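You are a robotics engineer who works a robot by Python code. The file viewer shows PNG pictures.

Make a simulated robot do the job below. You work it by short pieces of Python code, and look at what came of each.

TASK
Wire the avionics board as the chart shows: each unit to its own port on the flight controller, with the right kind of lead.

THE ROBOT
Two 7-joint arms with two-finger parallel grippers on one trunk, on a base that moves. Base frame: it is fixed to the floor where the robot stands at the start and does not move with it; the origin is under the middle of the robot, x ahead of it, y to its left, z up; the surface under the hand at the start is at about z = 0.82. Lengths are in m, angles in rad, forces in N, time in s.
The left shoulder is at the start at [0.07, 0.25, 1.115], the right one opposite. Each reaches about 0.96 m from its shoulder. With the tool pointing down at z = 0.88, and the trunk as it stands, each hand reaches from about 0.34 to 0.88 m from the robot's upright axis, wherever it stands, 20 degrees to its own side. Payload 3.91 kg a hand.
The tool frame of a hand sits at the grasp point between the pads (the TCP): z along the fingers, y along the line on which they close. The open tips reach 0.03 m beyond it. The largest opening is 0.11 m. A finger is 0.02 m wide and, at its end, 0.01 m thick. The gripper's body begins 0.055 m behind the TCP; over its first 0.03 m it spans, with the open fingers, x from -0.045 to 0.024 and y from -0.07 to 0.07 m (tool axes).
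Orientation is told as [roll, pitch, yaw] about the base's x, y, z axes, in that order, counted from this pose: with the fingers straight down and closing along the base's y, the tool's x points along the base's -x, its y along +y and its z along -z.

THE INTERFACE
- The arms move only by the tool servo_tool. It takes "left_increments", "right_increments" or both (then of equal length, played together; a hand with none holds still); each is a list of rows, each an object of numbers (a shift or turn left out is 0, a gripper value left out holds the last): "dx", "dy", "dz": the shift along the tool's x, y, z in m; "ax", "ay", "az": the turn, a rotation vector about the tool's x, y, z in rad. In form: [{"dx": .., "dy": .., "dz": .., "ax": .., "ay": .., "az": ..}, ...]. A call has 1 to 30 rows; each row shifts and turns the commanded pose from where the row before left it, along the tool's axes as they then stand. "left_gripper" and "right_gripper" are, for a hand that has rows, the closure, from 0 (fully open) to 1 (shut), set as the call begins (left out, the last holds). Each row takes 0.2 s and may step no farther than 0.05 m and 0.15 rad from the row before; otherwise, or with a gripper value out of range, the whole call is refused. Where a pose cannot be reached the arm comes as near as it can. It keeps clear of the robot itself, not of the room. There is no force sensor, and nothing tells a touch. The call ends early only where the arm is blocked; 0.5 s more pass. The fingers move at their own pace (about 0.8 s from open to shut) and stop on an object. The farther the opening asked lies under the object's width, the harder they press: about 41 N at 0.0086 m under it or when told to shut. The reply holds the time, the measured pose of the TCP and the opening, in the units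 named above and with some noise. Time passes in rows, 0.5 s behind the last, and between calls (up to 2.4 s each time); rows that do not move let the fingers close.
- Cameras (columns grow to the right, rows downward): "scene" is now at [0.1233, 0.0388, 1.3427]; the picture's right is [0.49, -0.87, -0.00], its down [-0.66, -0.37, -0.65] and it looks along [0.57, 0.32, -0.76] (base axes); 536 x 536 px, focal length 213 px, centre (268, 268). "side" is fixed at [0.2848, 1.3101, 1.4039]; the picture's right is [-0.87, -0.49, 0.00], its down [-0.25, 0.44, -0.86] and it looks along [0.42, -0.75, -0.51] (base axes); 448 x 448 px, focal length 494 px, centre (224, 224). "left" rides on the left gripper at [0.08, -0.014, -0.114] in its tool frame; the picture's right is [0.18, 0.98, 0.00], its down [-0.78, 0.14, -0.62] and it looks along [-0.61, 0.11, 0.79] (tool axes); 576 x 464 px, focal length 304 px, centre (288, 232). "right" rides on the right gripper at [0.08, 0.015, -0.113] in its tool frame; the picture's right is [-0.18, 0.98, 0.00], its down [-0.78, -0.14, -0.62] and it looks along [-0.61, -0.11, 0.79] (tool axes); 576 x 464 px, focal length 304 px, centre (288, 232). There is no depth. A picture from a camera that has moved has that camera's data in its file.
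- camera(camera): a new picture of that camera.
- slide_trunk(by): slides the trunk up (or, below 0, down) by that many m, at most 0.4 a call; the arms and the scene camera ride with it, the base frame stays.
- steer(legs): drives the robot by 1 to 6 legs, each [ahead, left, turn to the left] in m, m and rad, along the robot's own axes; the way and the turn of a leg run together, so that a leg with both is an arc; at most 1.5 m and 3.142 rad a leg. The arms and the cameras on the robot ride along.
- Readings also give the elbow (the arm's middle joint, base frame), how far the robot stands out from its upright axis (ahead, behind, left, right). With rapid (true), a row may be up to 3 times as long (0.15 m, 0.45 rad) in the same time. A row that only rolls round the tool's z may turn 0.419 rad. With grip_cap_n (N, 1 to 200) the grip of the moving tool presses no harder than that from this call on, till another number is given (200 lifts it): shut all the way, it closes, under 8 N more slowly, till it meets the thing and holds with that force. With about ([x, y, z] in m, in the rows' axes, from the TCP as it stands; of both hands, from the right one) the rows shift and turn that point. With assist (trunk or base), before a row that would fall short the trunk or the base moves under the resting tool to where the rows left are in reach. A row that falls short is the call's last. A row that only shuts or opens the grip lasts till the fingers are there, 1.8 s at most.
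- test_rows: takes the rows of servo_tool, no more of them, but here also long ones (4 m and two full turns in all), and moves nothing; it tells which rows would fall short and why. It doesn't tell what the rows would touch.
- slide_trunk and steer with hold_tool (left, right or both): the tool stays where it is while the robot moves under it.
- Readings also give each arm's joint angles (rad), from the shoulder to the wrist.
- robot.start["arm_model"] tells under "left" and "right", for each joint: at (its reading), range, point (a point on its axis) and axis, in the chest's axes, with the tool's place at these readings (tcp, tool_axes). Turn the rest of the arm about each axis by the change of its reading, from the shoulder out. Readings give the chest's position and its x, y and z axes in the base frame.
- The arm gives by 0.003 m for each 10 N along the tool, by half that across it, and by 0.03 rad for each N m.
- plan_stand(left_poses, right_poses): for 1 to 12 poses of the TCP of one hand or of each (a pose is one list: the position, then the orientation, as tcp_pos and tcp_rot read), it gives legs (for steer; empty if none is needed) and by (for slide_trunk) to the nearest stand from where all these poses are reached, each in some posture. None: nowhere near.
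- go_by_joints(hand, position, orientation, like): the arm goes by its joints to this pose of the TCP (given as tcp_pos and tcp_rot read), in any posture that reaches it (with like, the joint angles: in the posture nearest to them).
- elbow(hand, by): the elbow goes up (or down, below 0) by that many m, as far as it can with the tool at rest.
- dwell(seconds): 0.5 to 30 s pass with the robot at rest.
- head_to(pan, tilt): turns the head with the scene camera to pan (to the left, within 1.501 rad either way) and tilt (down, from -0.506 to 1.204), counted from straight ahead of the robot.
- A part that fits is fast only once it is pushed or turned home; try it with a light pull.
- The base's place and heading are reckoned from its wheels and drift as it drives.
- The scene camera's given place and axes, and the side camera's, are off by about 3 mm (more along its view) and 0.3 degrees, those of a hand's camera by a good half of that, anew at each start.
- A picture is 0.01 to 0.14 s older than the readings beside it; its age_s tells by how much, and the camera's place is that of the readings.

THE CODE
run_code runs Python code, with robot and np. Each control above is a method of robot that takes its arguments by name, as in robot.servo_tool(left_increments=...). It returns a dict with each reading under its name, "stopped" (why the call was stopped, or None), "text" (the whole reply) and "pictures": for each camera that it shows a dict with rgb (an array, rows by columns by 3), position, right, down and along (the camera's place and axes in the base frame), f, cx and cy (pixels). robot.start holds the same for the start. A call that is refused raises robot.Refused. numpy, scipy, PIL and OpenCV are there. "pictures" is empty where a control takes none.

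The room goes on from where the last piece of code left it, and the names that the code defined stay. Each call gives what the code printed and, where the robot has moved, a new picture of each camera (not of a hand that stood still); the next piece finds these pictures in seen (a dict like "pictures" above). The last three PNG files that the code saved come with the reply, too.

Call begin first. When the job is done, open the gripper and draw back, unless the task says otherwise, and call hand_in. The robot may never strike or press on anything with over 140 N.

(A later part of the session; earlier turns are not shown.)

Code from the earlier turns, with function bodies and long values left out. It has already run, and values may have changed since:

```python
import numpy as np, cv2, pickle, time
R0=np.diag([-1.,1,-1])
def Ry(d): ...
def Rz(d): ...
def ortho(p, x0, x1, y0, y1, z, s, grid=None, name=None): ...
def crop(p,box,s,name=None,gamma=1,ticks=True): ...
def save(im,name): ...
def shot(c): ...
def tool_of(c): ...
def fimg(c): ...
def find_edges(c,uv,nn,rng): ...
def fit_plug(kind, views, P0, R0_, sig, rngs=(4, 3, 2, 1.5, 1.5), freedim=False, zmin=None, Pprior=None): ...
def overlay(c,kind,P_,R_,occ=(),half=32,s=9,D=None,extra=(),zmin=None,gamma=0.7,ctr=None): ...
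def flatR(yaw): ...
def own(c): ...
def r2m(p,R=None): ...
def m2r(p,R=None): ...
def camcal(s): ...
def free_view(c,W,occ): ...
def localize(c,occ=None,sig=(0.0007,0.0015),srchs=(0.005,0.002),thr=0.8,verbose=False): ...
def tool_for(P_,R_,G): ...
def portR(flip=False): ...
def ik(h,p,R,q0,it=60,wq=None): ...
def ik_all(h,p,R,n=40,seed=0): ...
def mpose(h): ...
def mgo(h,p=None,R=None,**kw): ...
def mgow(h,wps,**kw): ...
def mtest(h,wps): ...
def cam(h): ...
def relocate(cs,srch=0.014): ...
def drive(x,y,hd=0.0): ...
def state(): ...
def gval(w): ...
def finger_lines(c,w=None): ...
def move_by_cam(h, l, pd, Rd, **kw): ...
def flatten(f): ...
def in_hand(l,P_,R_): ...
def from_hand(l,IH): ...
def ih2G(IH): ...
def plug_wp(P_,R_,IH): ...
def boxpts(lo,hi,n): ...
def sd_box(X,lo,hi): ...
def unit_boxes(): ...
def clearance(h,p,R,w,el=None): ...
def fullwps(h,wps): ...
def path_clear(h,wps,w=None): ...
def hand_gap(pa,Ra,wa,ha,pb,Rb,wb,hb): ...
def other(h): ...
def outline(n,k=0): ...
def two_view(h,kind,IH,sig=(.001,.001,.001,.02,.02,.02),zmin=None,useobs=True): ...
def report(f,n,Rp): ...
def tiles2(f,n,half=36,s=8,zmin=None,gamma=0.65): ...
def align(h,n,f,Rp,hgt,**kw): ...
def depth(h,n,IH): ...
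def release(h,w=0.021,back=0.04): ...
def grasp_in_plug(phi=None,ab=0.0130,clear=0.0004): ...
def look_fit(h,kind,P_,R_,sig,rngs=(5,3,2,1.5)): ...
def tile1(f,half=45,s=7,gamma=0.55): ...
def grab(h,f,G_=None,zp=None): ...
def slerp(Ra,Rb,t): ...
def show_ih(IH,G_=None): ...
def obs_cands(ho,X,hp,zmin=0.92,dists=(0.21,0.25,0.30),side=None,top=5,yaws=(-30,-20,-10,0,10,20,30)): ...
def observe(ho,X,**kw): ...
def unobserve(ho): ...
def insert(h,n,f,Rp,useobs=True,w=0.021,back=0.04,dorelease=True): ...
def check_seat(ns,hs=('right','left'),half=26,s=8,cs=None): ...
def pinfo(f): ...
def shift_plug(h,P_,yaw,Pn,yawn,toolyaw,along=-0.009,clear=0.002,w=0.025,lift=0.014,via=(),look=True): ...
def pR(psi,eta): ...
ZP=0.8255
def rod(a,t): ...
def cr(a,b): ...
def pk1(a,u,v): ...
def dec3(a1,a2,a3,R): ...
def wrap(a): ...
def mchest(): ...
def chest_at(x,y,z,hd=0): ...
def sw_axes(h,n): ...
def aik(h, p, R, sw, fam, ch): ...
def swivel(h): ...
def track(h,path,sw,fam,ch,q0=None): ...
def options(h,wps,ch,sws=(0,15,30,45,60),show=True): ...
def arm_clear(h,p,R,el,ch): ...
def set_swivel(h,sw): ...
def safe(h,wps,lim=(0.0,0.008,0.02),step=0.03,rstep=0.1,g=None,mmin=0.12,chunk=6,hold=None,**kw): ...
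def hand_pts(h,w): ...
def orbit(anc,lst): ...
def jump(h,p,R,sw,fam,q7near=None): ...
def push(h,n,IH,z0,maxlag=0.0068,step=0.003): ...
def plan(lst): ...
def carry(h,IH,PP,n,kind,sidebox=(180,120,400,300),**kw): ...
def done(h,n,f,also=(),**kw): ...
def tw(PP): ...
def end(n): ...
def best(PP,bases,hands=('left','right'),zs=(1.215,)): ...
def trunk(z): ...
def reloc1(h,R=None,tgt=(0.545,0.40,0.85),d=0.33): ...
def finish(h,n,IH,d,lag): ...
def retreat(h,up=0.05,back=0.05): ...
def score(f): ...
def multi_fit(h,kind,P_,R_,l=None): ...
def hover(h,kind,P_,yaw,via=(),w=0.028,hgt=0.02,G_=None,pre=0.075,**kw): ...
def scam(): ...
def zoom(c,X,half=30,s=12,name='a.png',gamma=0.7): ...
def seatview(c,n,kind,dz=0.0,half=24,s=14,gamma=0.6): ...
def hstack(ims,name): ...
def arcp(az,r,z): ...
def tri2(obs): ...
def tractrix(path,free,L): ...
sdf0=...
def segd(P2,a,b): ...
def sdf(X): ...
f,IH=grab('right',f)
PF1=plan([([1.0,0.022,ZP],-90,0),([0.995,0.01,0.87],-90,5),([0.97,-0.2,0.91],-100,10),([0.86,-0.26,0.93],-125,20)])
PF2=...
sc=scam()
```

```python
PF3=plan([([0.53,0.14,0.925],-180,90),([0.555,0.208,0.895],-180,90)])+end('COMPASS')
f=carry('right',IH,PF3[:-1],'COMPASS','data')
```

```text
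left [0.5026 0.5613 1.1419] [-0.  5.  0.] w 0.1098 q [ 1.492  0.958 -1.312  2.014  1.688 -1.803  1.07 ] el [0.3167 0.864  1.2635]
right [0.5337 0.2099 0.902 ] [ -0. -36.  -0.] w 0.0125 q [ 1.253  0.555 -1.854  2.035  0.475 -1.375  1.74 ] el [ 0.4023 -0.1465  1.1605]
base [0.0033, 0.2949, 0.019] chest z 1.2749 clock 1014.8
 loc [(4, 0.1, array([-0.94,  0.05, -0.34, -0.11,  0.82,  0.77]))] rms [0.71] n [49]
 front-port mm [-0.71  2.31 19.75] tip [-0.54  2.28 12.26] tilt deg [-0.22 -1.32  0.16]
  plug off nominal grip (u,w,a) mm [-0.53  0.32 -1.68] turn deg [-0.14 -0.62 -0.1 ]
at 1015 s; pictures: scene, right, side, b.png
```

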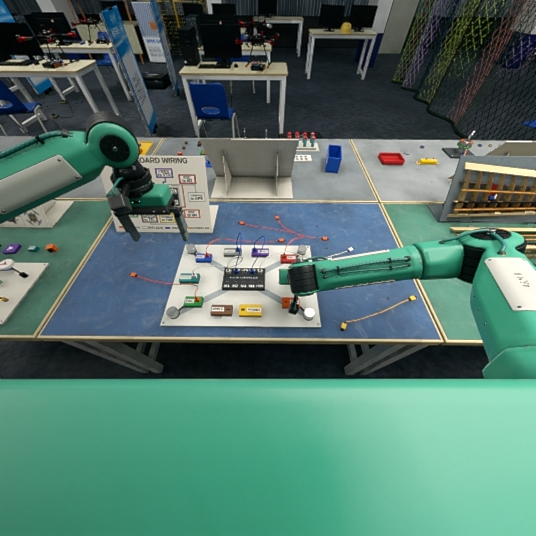

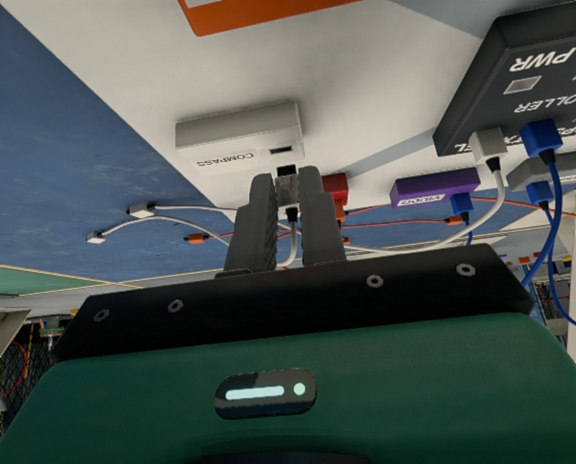

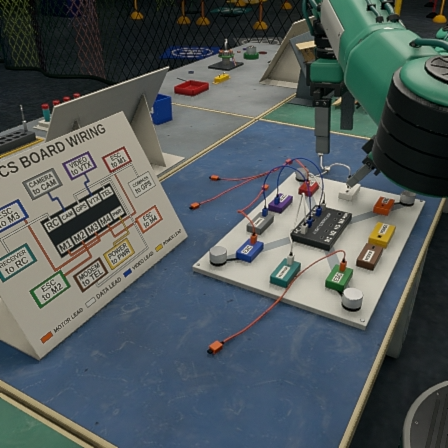

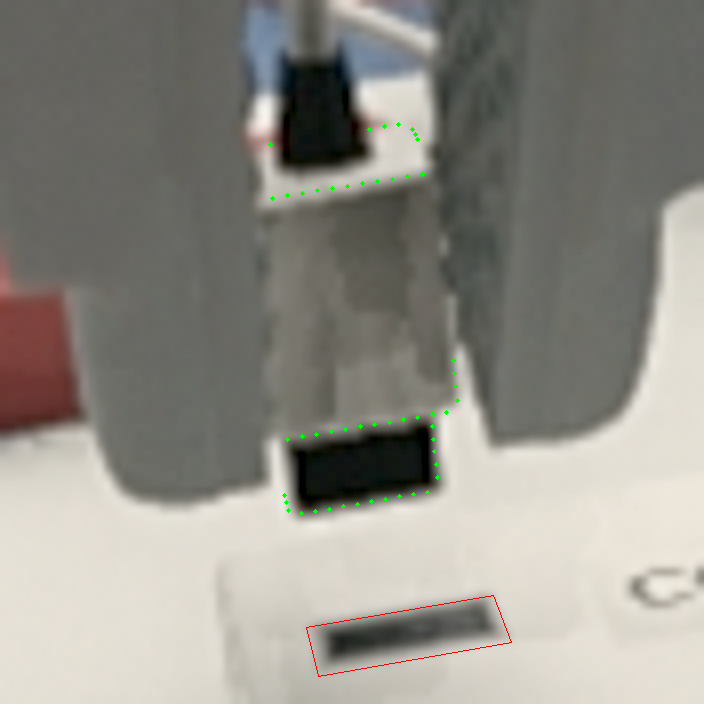

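```python
ok,f2=done('right','COMPASS',f,also=['TEL'])
print(ok); print(state())
```

```text
loc [(3, 0.09, array([-0.58, -0.04,  0.09, -0.17,  0.29,  0.63]))] rms [0.53] n [51]
 front-port mm [ 0.08 -0.29  9.59] tip [ 0.05 -0.25  2.09] tilt deg [0.29 0.21 0.18]
  plug off nominal grip (u,w,a) mm [-0.52  0.3  -1.54] turn deg [-0.2  -0.7  -0.08]
    (6.6, [0.6, -0.32, 7.0], 3)
    (3.6, [0.55, -0.06, 5.51], 3)
    (0.6, [0.56, -0.04, 4.18], 3)
    (-2.4, [0.85, -0.05, 0.94], 3)
    (-3.9, [0.51, 0.15, -0.39], 3)
    (-5.4, [0.72, 0.08, -0.5], 3)
    (-6.9, [0.85, 0.08, -0.62], 3)
    (-8.2, [0.98, 0.13, -0.68], 3)
 loc [(3, 0.23, array([-1.  ,  0.13,  0.31, -0.16,  0.25,  1.29]))] rms [0.6] n [16]
 front-port mm [ 0.98  0.12 -0.55] tip [ 1.07  0.16 -8.04] tilt deg [ 0.29 -0.71  0.09]
  plug off nominal grip (u,w,a) mm [-0.52  0.29 -1.68] turn deg [-0.19 -0.71 -0.08]
 unloaded [ 0.78  0.09 -0.6 ]
True
[(6, 0.05)]
COMPASS [ 0.04  0.19 -0.1 ] [0.52] [46]
TEL [-0.16  0.29 -0.96] [0.61] [64]
True
left [0.5037 0.5614 1.1421] [-0.  5.  0.] w 0.1098 q [ 1.496  0.958 -1.311  2.012  1.693 -1.808  1.07 ] el [0.3177 0.8661 1.2611]
right [0.5135 0.2077 0.9146] [  0. -34.  -0.] w 0.0209 q [ 1.264  0.578 -1.836  2.108  0.51  -1.419  1.747] el [ 0.4037 -0.1514  1.1639]
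base [0.0033, 0.2949, 0.019] chest z 1.2736 clock 1030.0
None
at 1030 s; pictures: scene, right, side, a.png, b.png
```

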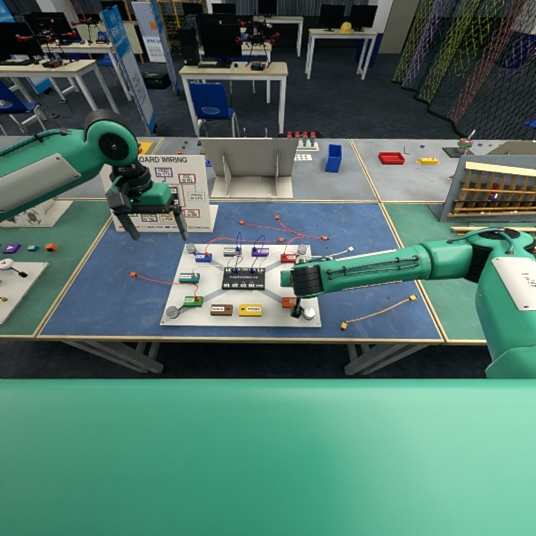

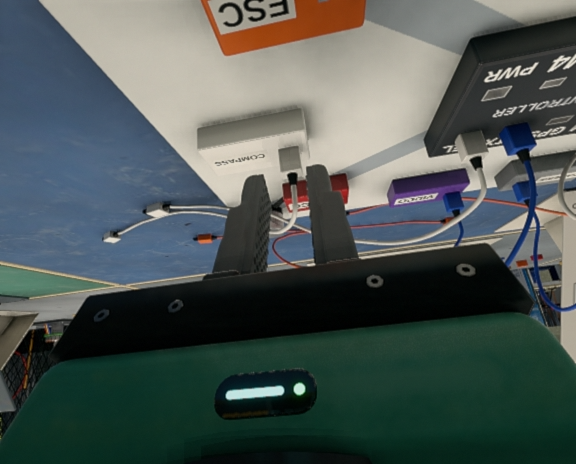

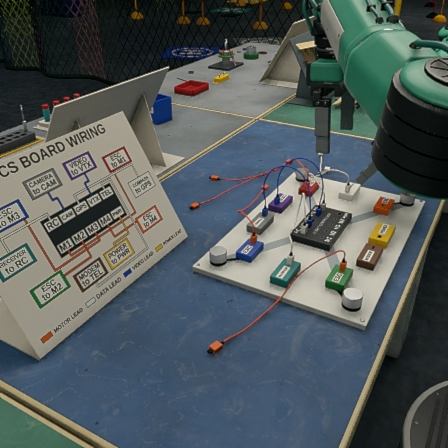

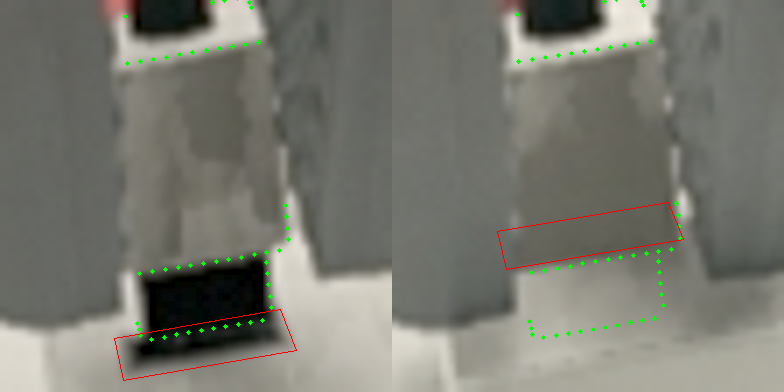

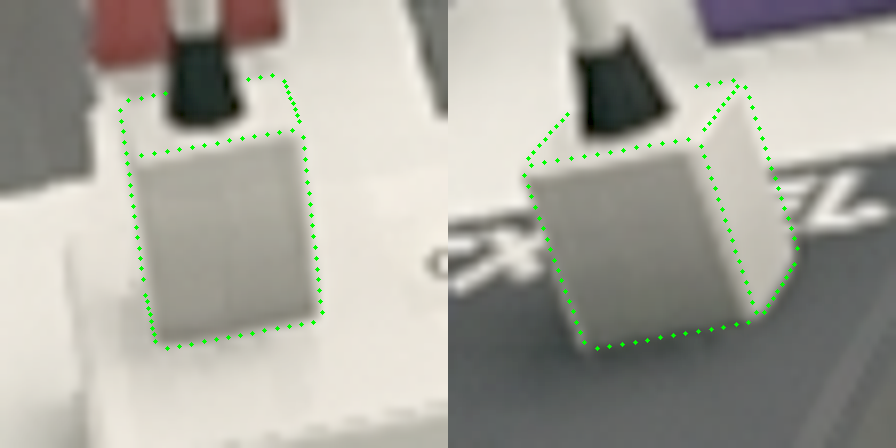

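```python
safe('right',[retreat('right',up=0.06,back=0.04),([0.52,0.17,1.05],Ry(-10)@R0),([0.62,0.05,1.07],Ry(5)@R0)],g=0)
c=cam('right')
ortho(c,0.48,0.85,-0.15,0.45,0.826,2000,0.02,'a.png')
sd=shot('side'); crop(sd,(220,120,400,260),6,'b.png')
```

```text
at 1034 s; pictures: scene, right, side, a.png, b.png
```

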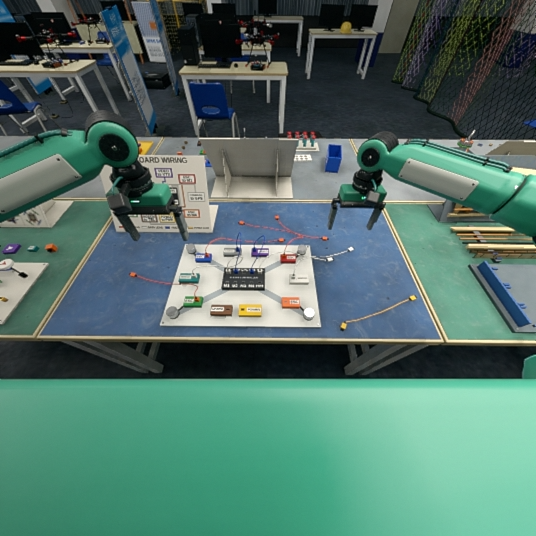

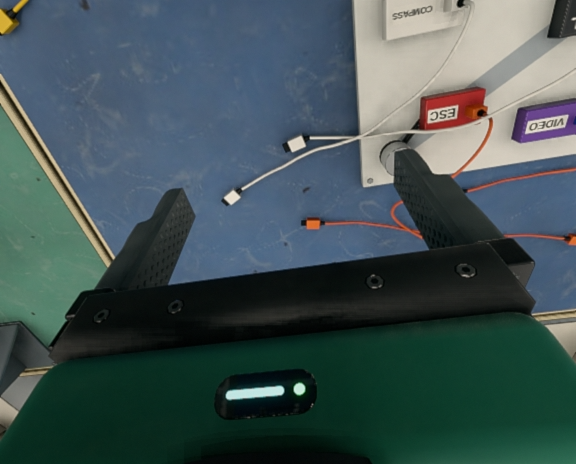

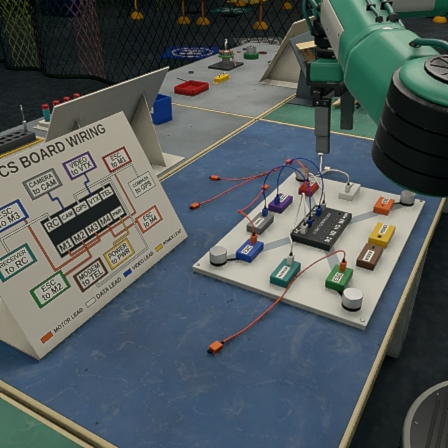

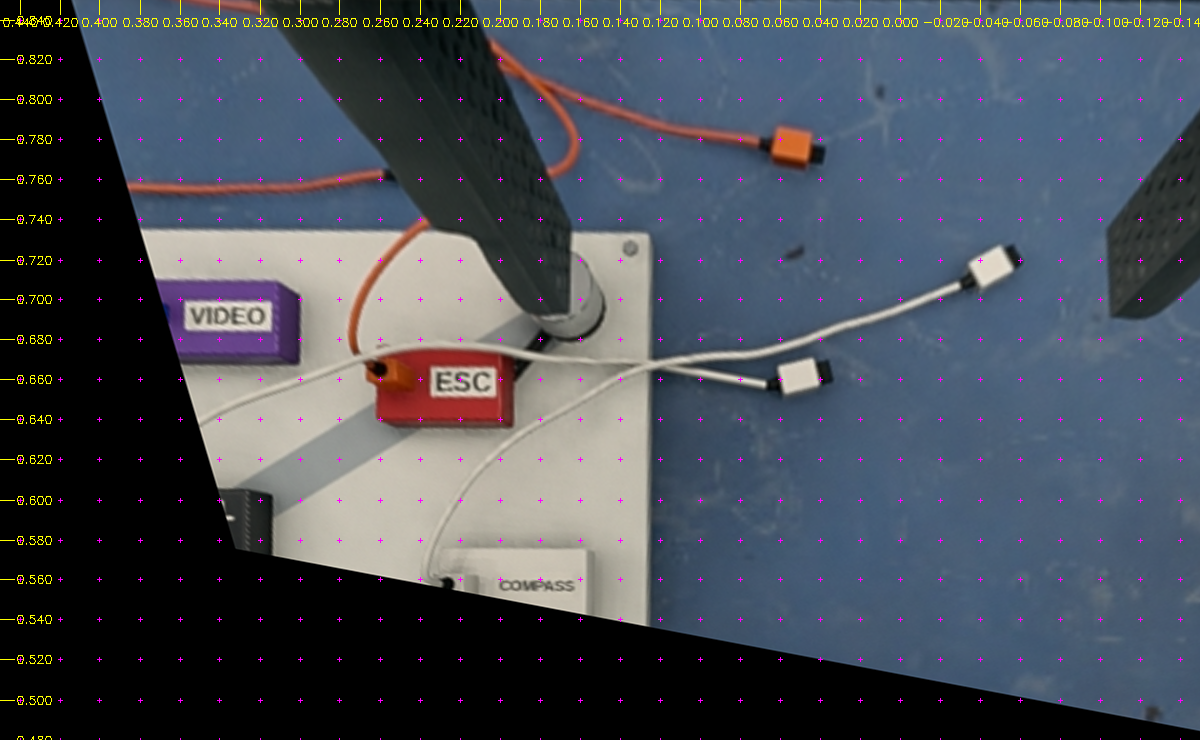

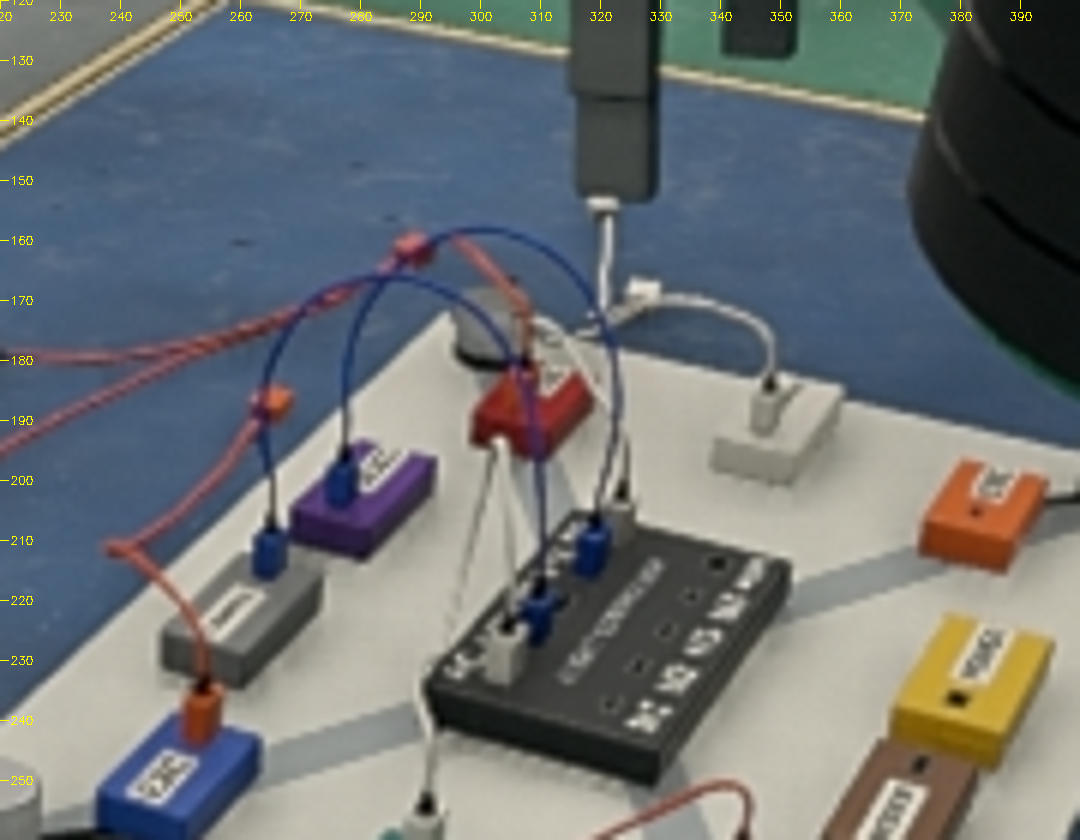

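```python
PG=plan([([0.720,-0.052,ZP],-62,0),([0.712,-0.04,0.88],-62,10),([0.63,0.04,1.0],-100,50),([0.53,0.17,1.07],-150,80),([0.52,0.31,1.04],-180,90),([0.545,0.386,0.96],-180,90),([0.57,0.386,0.89],-180,90)])+end('GPS')
best(PG,[(0.0,0.3),(0.04,0.3),(0.0,0.36),(0.04,0.36),(0.08,0.3),(0.04,0.42)],hands=('right',),zs=(1.27,1.33))
```

```text
(0.0, 0.3) 1.27 right  | m 0.30 j4 fam -1 sw 0 q6 1.29 ez 1.10 n3
(0.0, 0.3) 1.33 right  | m 0.32 j4 fam -1 sw 0 q6 1.23 ez 1.13 n3
(0.04, 0.3) 1.27 right  | m 0.19 j4 fam -1 sw 0 q6 1.32 ez 1.10 n3
(0.04, 0.3) 1.33 right  | m 0.20 j4 fam -1 sw 0 q6 1.26 ez 1.13 n3
(0.0, 0.36) 1.27 right  | m 0.24 j4 fam -1 sw 0 q6 1.25 ez 1.10 n3
(0.0, 0.36) 1.33 right  | m 0.27 j4 fam -1 sw 0 q6 1.19 ez 1.13 n3
(0.04, 0.36) 1.27 right  | m 0.13 j4 fam -1 sw 0 q6 1.27 ez 1.10 n3
(0.04, 0.36) 1.33 right  | m 0.16 j4 fam -1 sw 0 q6 1.21 ez 1.13 n3
(0.08, 0.3) 1.27 right  | m 0.08 j4 fam -1 sw 0 q6 1.34 ez 1.10 n0
(0.08, 0.3) 1.33 right  | m 0.10 j4 fam -1 sw 0 q6 1.29 ez 1.13 n0
(0.04, 0.42) 1.27 right  | m 0.09 j4 fam -1 sw 0 q6 1.22 ez 1.10 n0
(0.04, 0.42) 1.33 right  | m 0.12 j4 fam -1 sw 0 q6 1.16 ez 1.13 n0
at 1034 s; pictures: none, as the robot has not moved
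```

```python
safe('left',[([0.48,0.70,1.15],Ry(5)@R0)])
f=hover('right','data',np.array([0.720,-0.052,ZP]),-62,via=[([0.66,0.01,1.05],Rz(60)@Ry(25)@R0),([0.69,-0.01,0.98],Rz(118)@Ry(50)@R0)])
save(tile1(f,60,7),'a.png'); print(state(), swivel('right'))
```

```text
loc (0, 0) score 101 P [ 0.7199 -0.0521  0.8257] yaw -61.4 pitch 0.4 roll 0.6 [0.28] [105]
left [0.4791 0.7026 1.1498] [-0.  5.  0.] w 0.1098 q [ 1.447  1.272 -1.232  1.998  1.688 -1.847  0.74 ] el [0.2032 0.9257 1.2617]
right [ 0.7069 -0.0245  0.8674] [ -0.  55. 118.] w 0.0285 q [ 1.433  0.44  -2.178  1.333  0.752 -1.48  -0.784] el [ 0.4373 -0.1038  1.2078]
base [0.0033, 0.2949, 0.019] chest z 1.2718 clock 1047.3
None 28.22599336386108
at 1047 s; pictures: scene, right, left, side, a.png
```

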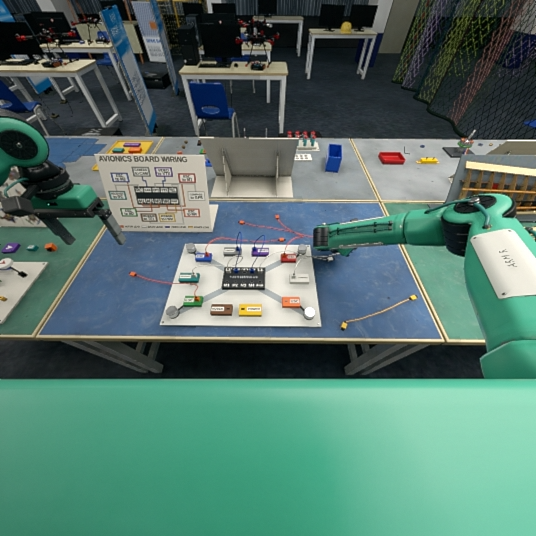

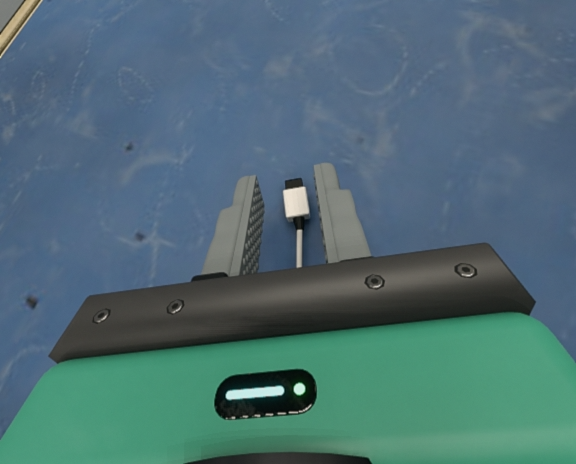

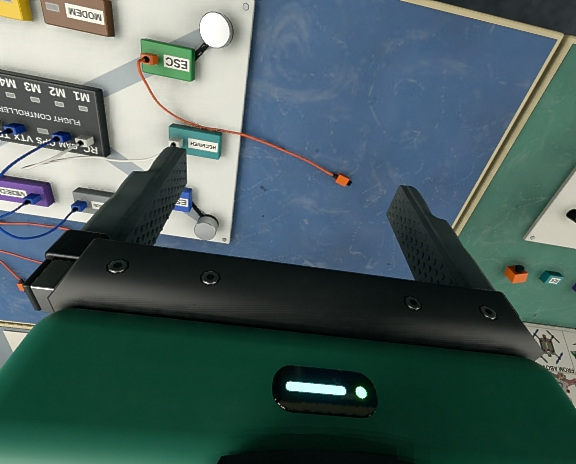

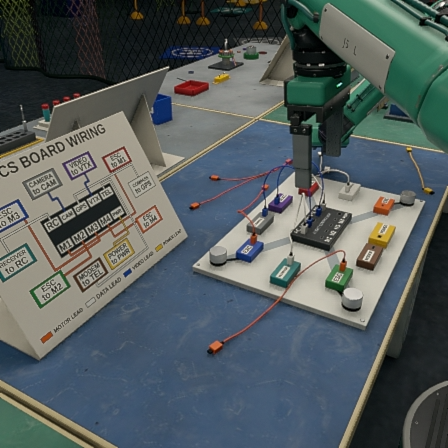

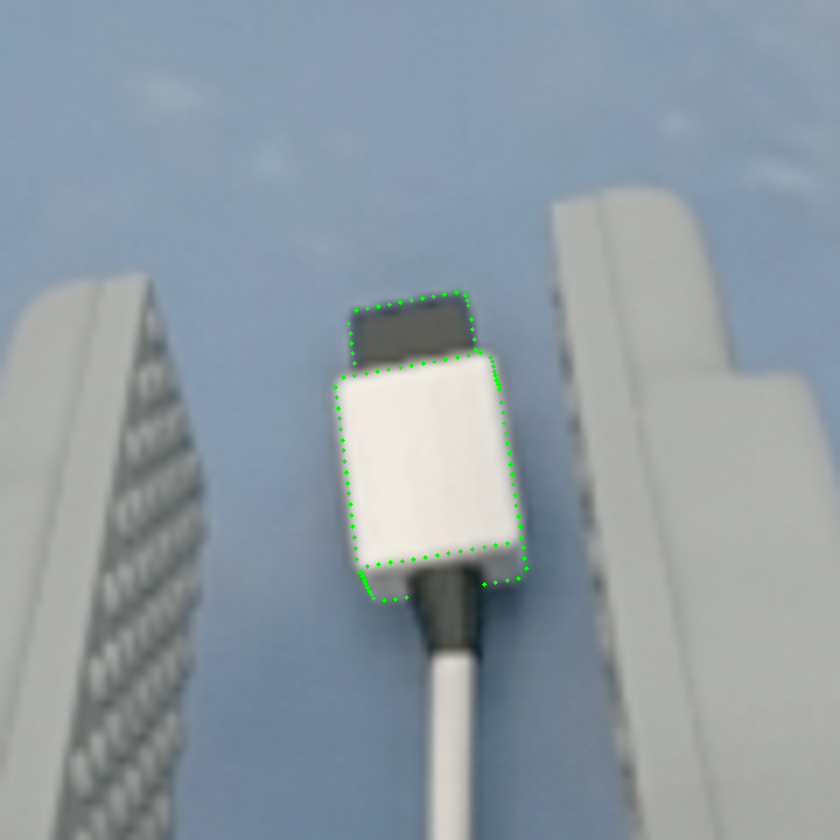

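```python
f,IH=grab('right',f)
safe('left',[([0.50,0.82,1.15],Ry(5)@R0)])
safe('right',[plug_wp(p,R,IH) for p,R in PG[1:6]],step=0.02)
sd=shot('side'); crop(sd,(220,60,420,260),5,'b.png')
```

```text
loc (0, 0, array([0., 0., 0.])) P [ 0.7202 -0.0526  0.8256] yaw -61.4 pitch 0.1 roll 0.3 [0.34] [103]
 at grasp off mm [-0.67  0.73 -0.69]
 width 0.0126
 loc (0, 0, array([0., 0., 0.])) P [ 0.7188 -0.0522  0.8255] yaw -61.5 pitch 0.1 roll 0.1 [0.32] [50]
  plug off nominal grip (u,w,a) mm [ 1.31  0.   -0.89] turn deg [ 0.07  0.37 -0.18]
at 1067 s; pictures: scene, right, left, side, a.png, b.png
```

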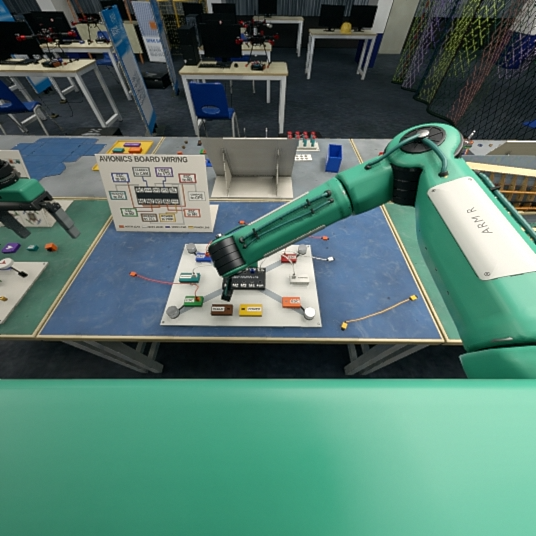

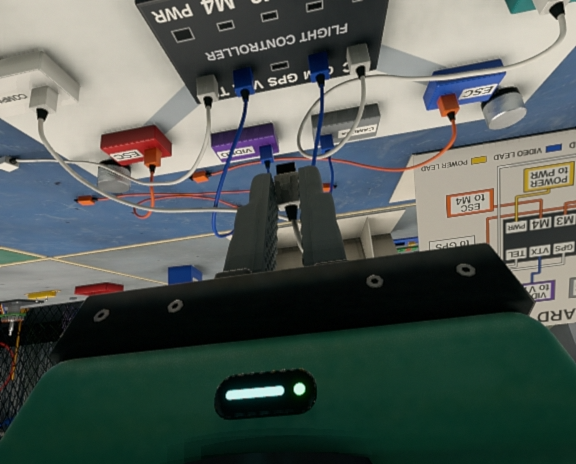

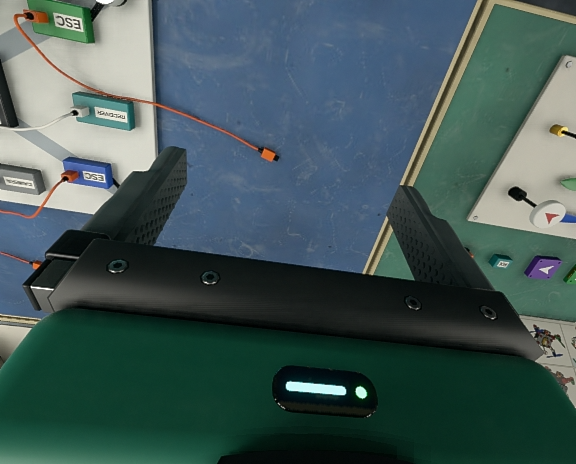

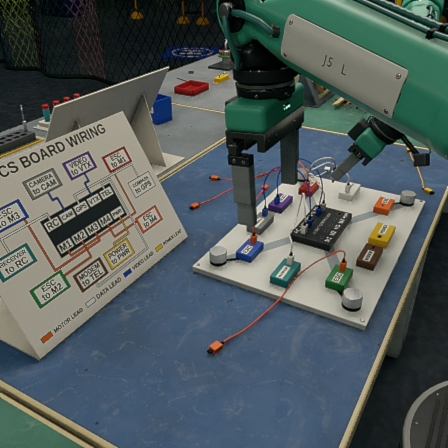

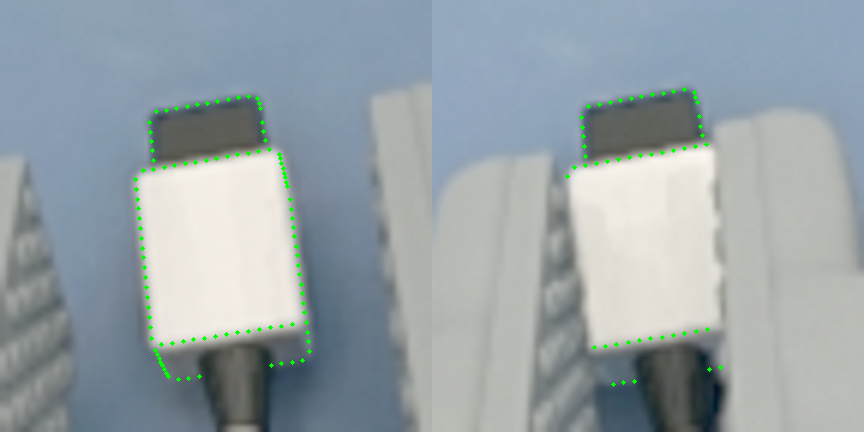

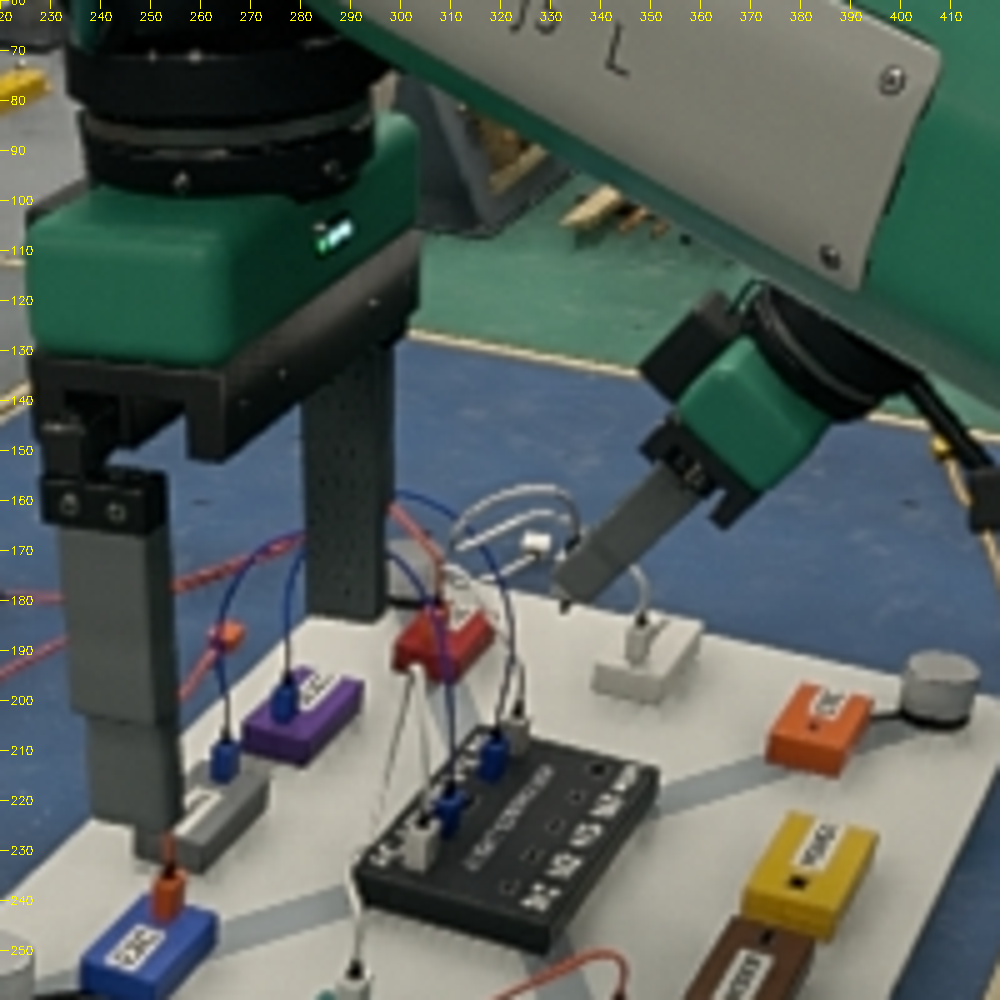

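```python
f=carry('right',IH,PG[6:-1],'GPS','data')
```

```text
left [0.4992 0.8225 1.1508] [-0.  5.  0.] w 0.1098 q [ 1.443  1.374 -1.234  1.765  1.621 -1.861  0.398] el [0.1718 0.9376 1.2682]
right [0.5561 0.3847 0.9037] [  0. -35.  -0.] w 0.0126 q [ 1.553 -0.002 -2.119  1.696  0.817 -1.225  2.032] el [0.4729 0.0689 1.2534]
base [0.0033, 0.2949, 0.019] chest z 1.2693 clock 1069.9
 loc [(14, 0.05, array([-1.2 ,  0.59,  0.29, -0.02,  0.76, -0.26]))] rms [0.61] n [43]
 front-port mm [-2.6  -0.57 21.13] tip [-2.72 -0.58 13.63] tilt deg [-0.05  0.93  0.34]
  plug off nominal grip (u,w,a) mm [ 1.41 -0.38 -0.37] turn deg [ 0.15  1.39 -0.18]
at 1070 s; pictures: scene, right, side, b.png
```

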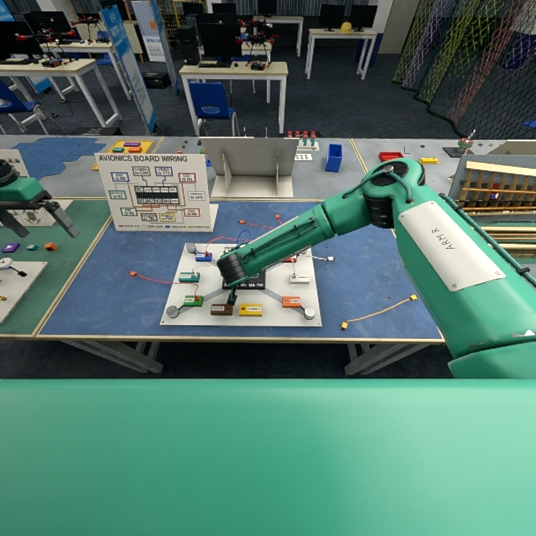

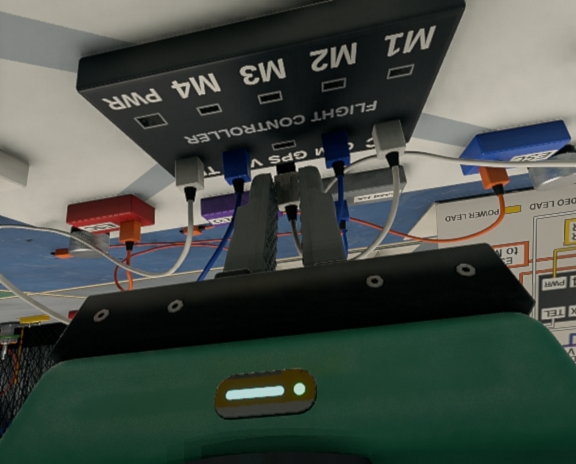

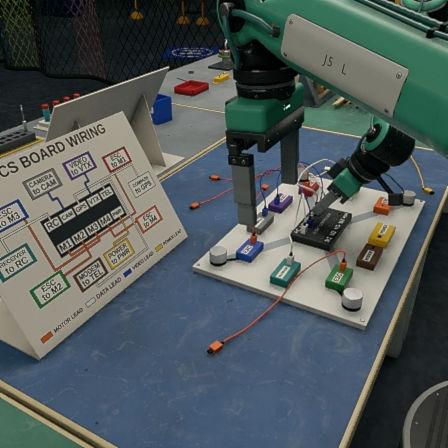

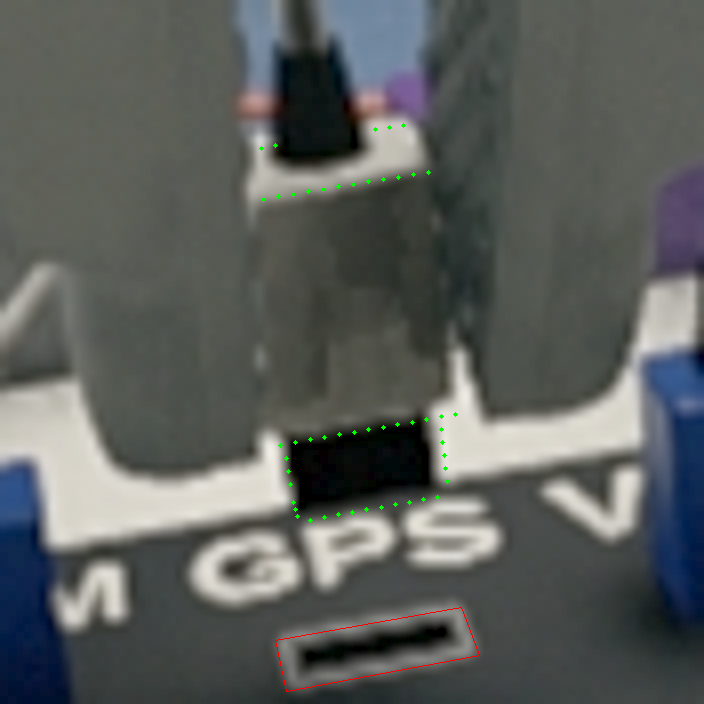

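```python
ok,f2=done('right','GPS',f,also=['VTX','CAM','TEL'],w=0.0185)
print(ok); print(state())
```

```text
loc [(14, 0.05, array([-1.82,  0.21,  0.44, -0.05,  0.88,  0.04]))] rms [0.56] n [41]
 front-port mm [0.17 0.32 9.16] tip [0.15 0.36 1.66] tilt deg [ 0.26  0.1  -0.23]
  plug off nominal grip (u,w,a) mm [ 1.35  0.09 -0.83] turn deg [ 0.16  1.36 -0.16]
    (6.2, [-0.47, 1.36, 7.31], 14)
    (3.2, [-0.54, 0.95, 6.23], 13)
    (0.2, [-0.58, 0.44, 4.46], 14)
    (-2.8, [-0.55, 0.42, 0.7], 12)
    (-4.3, [-0.56, 0.43, 0.05], 13)
    (-5.8, [-0.56, 0.43, 0.01], 13)
    (-7.3, [-0.57, 0.44, -0.08], 12)
 loc [(12, 0.06, array([-1.01,  0.63,  0.37,  0.2 ,  0.24, -0.51]))] rms [0.67] n [17]
 front-port mm [-0.57  0.4  -0.13] tip [-0.5   0.42 -7.62] tilt deg [ 0.18 -0.56 -0.27]
  plug off nominal grip (u,w,a) mm [ 1.36  0.05 -0.79] turn deg [ 0.16  1.34 -0.16]
 unloaded [-0.57  0.43 -0.03]
True
[(13, 0.03)]
GPS [-0.   -0.01 -0.66] [0.59] [51]
VTX [-0.05 -0.21 -0.23] [0.38] [35]
CAM [-0.01  0.35 -0.31] [0.58] [54]
TEL [ 0.08  0.17 -1.  ] [0.48] [65]
True
left [0.4998 0.8218 1.1495] [-0.  5.  0.] w 0.1098 q [ 1.44   1.375 -1.236  1.766  1.62  -1.854  0.396] el [0.1656 0.9369 1.2673]
right [0.5342 0.3854 0.914 ] [  0. -36.  -1.] w 0.0187 q [ 1.555 -0.005 -2.11   1.759  0.794 -1.286  2.089] el [0.4757 0.0668 1.2577]
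base [0.0033, 0.2949, 0.019] chest z 1.2736 clock 1084.7
None
at 1085 s; pictures: scene, right, side, a.png, b.png
```

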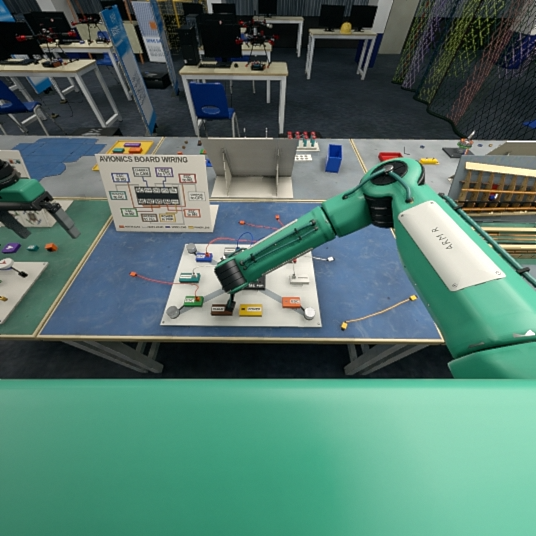

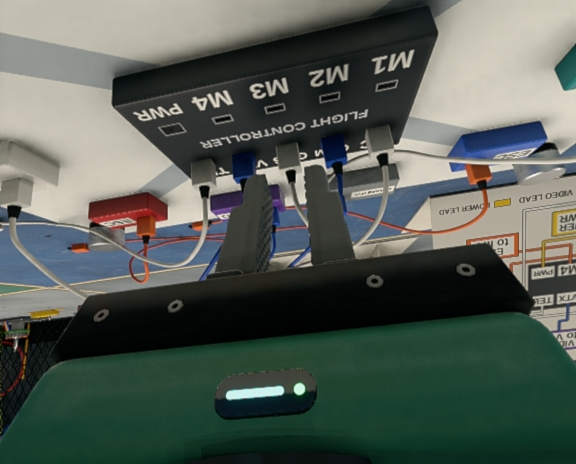

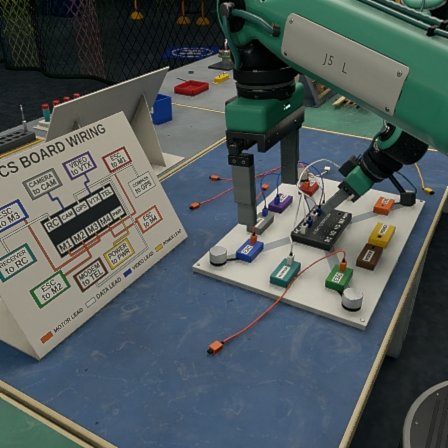

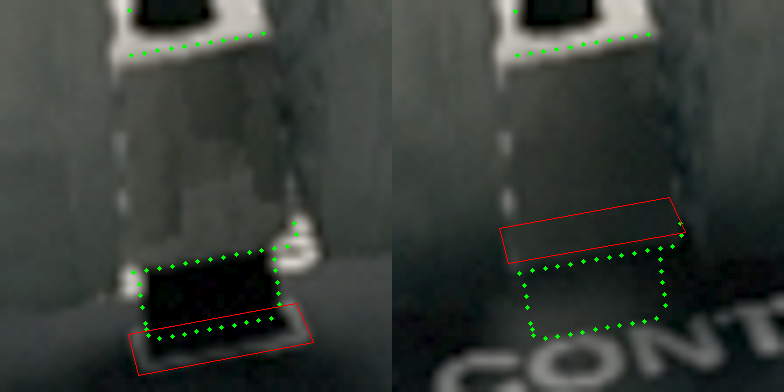

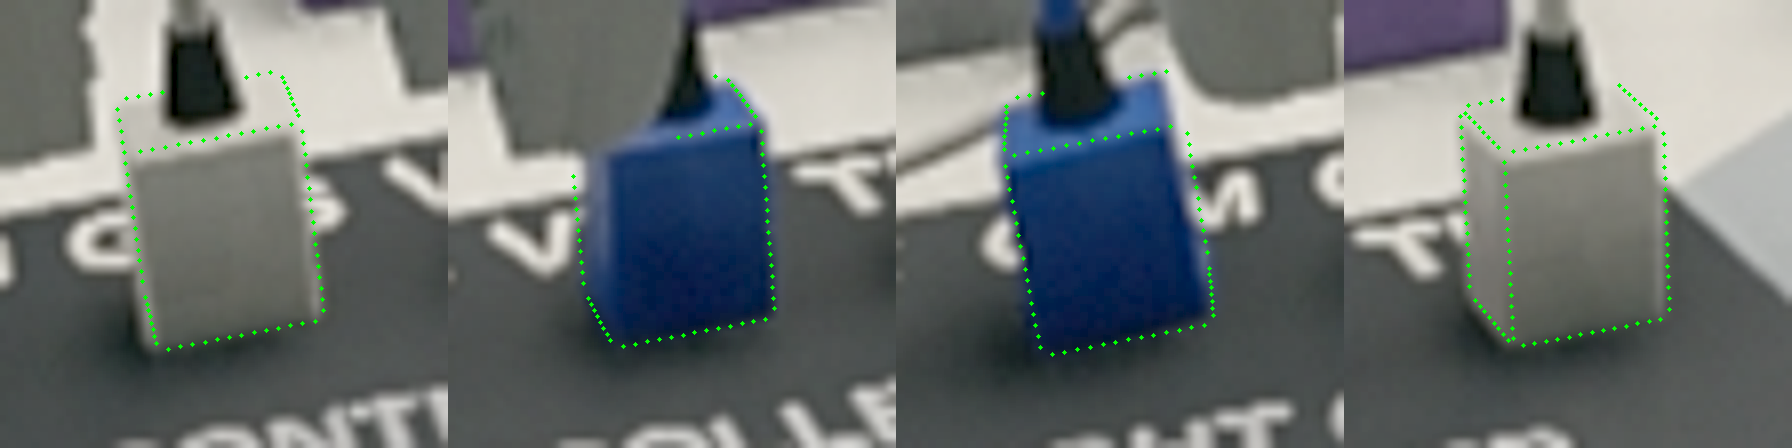

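```python
safe('right',[retreat('right',up=0.04,back=0.06),([0.48,0.36,1.08],Ry(-15)@R0),([0.54,0.30,1.13],Ry(0)@R0)],g=None)
mgo('right',g=0)
safe('left',[([0.50,0.66,1.15],Ry(5)@R0)])
c=cam('right'); crop(c,(130,0,460,260),3,'a.png')
sd=shot('side'); crop(sd,(220,120,400,260),6,'b.png')
```

```text
at 1092 s; pictures: scene, right, left, side, a.png, b.png
```

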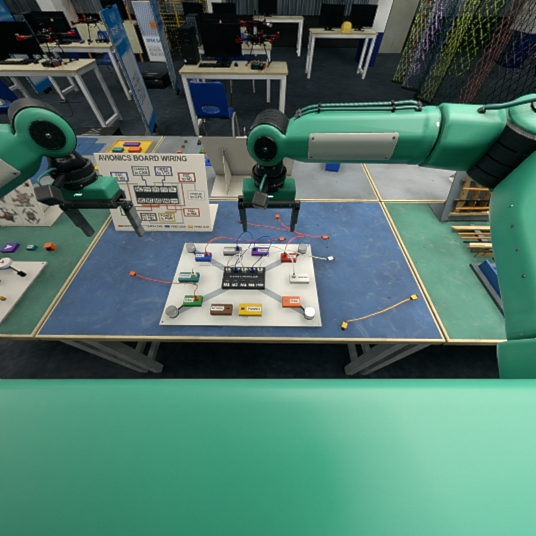

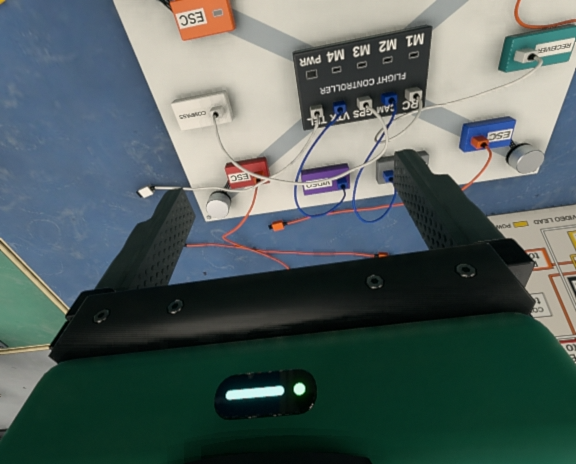

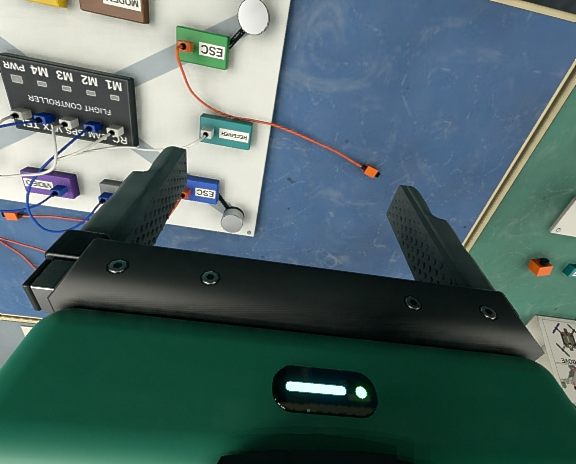

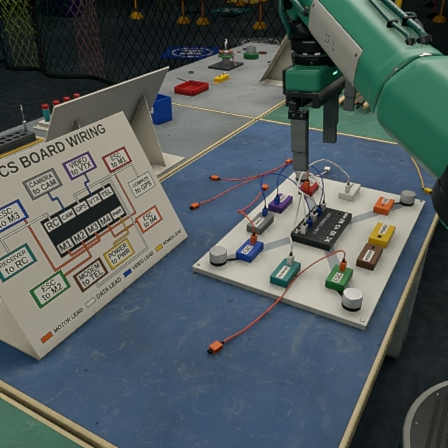

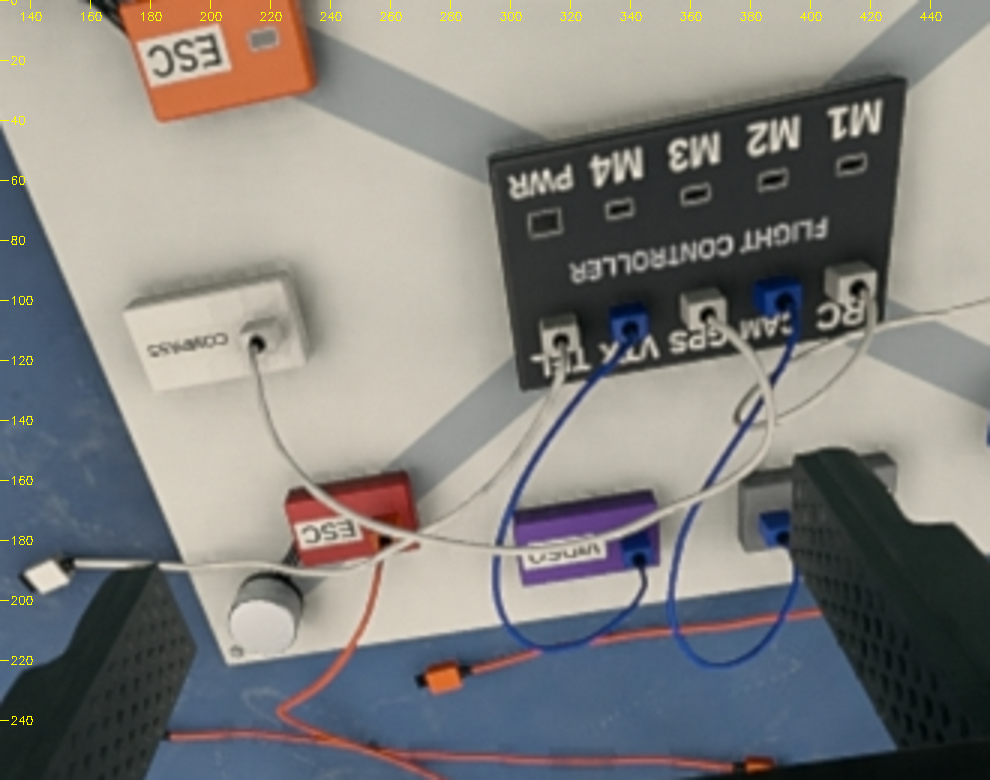

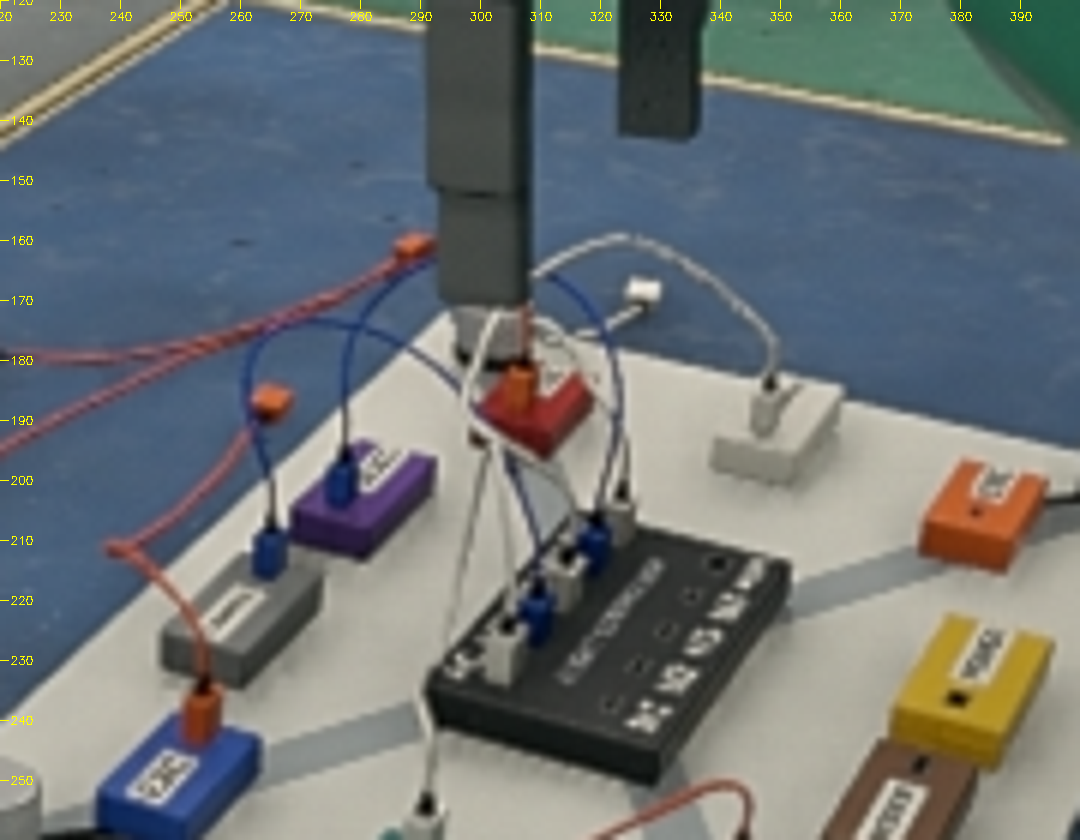

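```python
PD=plan([([0.912,0.263,ZP],12,0),([0.89,0.263,0.90],15,10),([0.77,0.28,1.04],60,50),([0.64,0.32,1.08],120,80),([0.55,0.38,1.04],170,90),([0.52,0.43,0.96],180,90),([0.53,0.444,0.90],180,90)])+end('M1')
best(PD,[(0.0,0.1),(0.0,0.2),(0.0,0.3),(0.05,0.1),(0.05,0.2),(0.05,0.3),(0.0,0.4),(0.05,0.4),(0.0,0.55),(0.05,0.55),(0.05,0.65)],hands=('left','right'),zs=(1.27,1.33))
```

```text
(0.0, 0.1) 1.27 left  | m 0.21 j4 fam -1 sw 0 q6 0.70 ez 1.11 n2
(0.0, 0.1) 1.33 left  | m 0.23 j4 fam -1 sw 0 q6 0.48 ez 1.14 n2
(0.0, 0.2) 1.27 left  | m 0.19 j4 fam -1 sw 0 q6 0.67 ez 1.11 n3
(0.0, 0.3) 1.27 right  | m 0.27 j2 fam 1 sw 15 q6 0.34 ez 1.13 n2
(0.05, 0.1) 1.27 left  | m 0.08 j4 fam -1 sw 0 q6 0.87 ez 1.11 n0
(0.05, 0.1) 1.33 left  | m 0.13 j4 fam -1 sw 0 q6 0.75 ez 1.14 n2
(0.05, 0.2) 1.27 left  | m 0.06 j4 fam -1 sw 0 q6 0.91 ez 1.11 n0
(0.05, 0.2) 1.27 right  | m 0.06 j5 fam 1 sw 0 q6 0.56 ez 1.11 n0
(0.05, 0.2) 1.33 left  | m 0.13 j4 fam -1 sw 0 q6 0.77 ez 1.14 n2
(0.05, 0.3) 1.27 left  | m 0.12 j4 fam -1 sw 0 q6 0.85 ez 1.11 n0
(0.05, 0.3) 1.27 right  | m 0.07 j5 fam 1 sw 30 q6 0.48 ez 1.17 n0
(0.0, 0.4) 1.27 right  | m 0.24 j5 fam 1 sw 15 q6 0.29 ez 1.13 n3
(0.0, 0.4) 1.33 right  | m 0.30 j5 fam 1 sw 15 q6 0.13 ez 1.15 n3
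(0.0, 0.55) 1.27 right  | m 0.23 j5 fam 1 sw 15 q6 0.13 ez 1.13 n3
(0.0, 0.55) 1.33 right  | m 0.17 j5 fam 1 sw 30 q6 0.06 ez 1.16 n1
(0.05, 0.55) 1.27 right  | m 0.10 j5 fam 1 sw 0 q6 0.31 ez 1.10 n0
at 1092 s; pictures: none, as the robot has not moved
```

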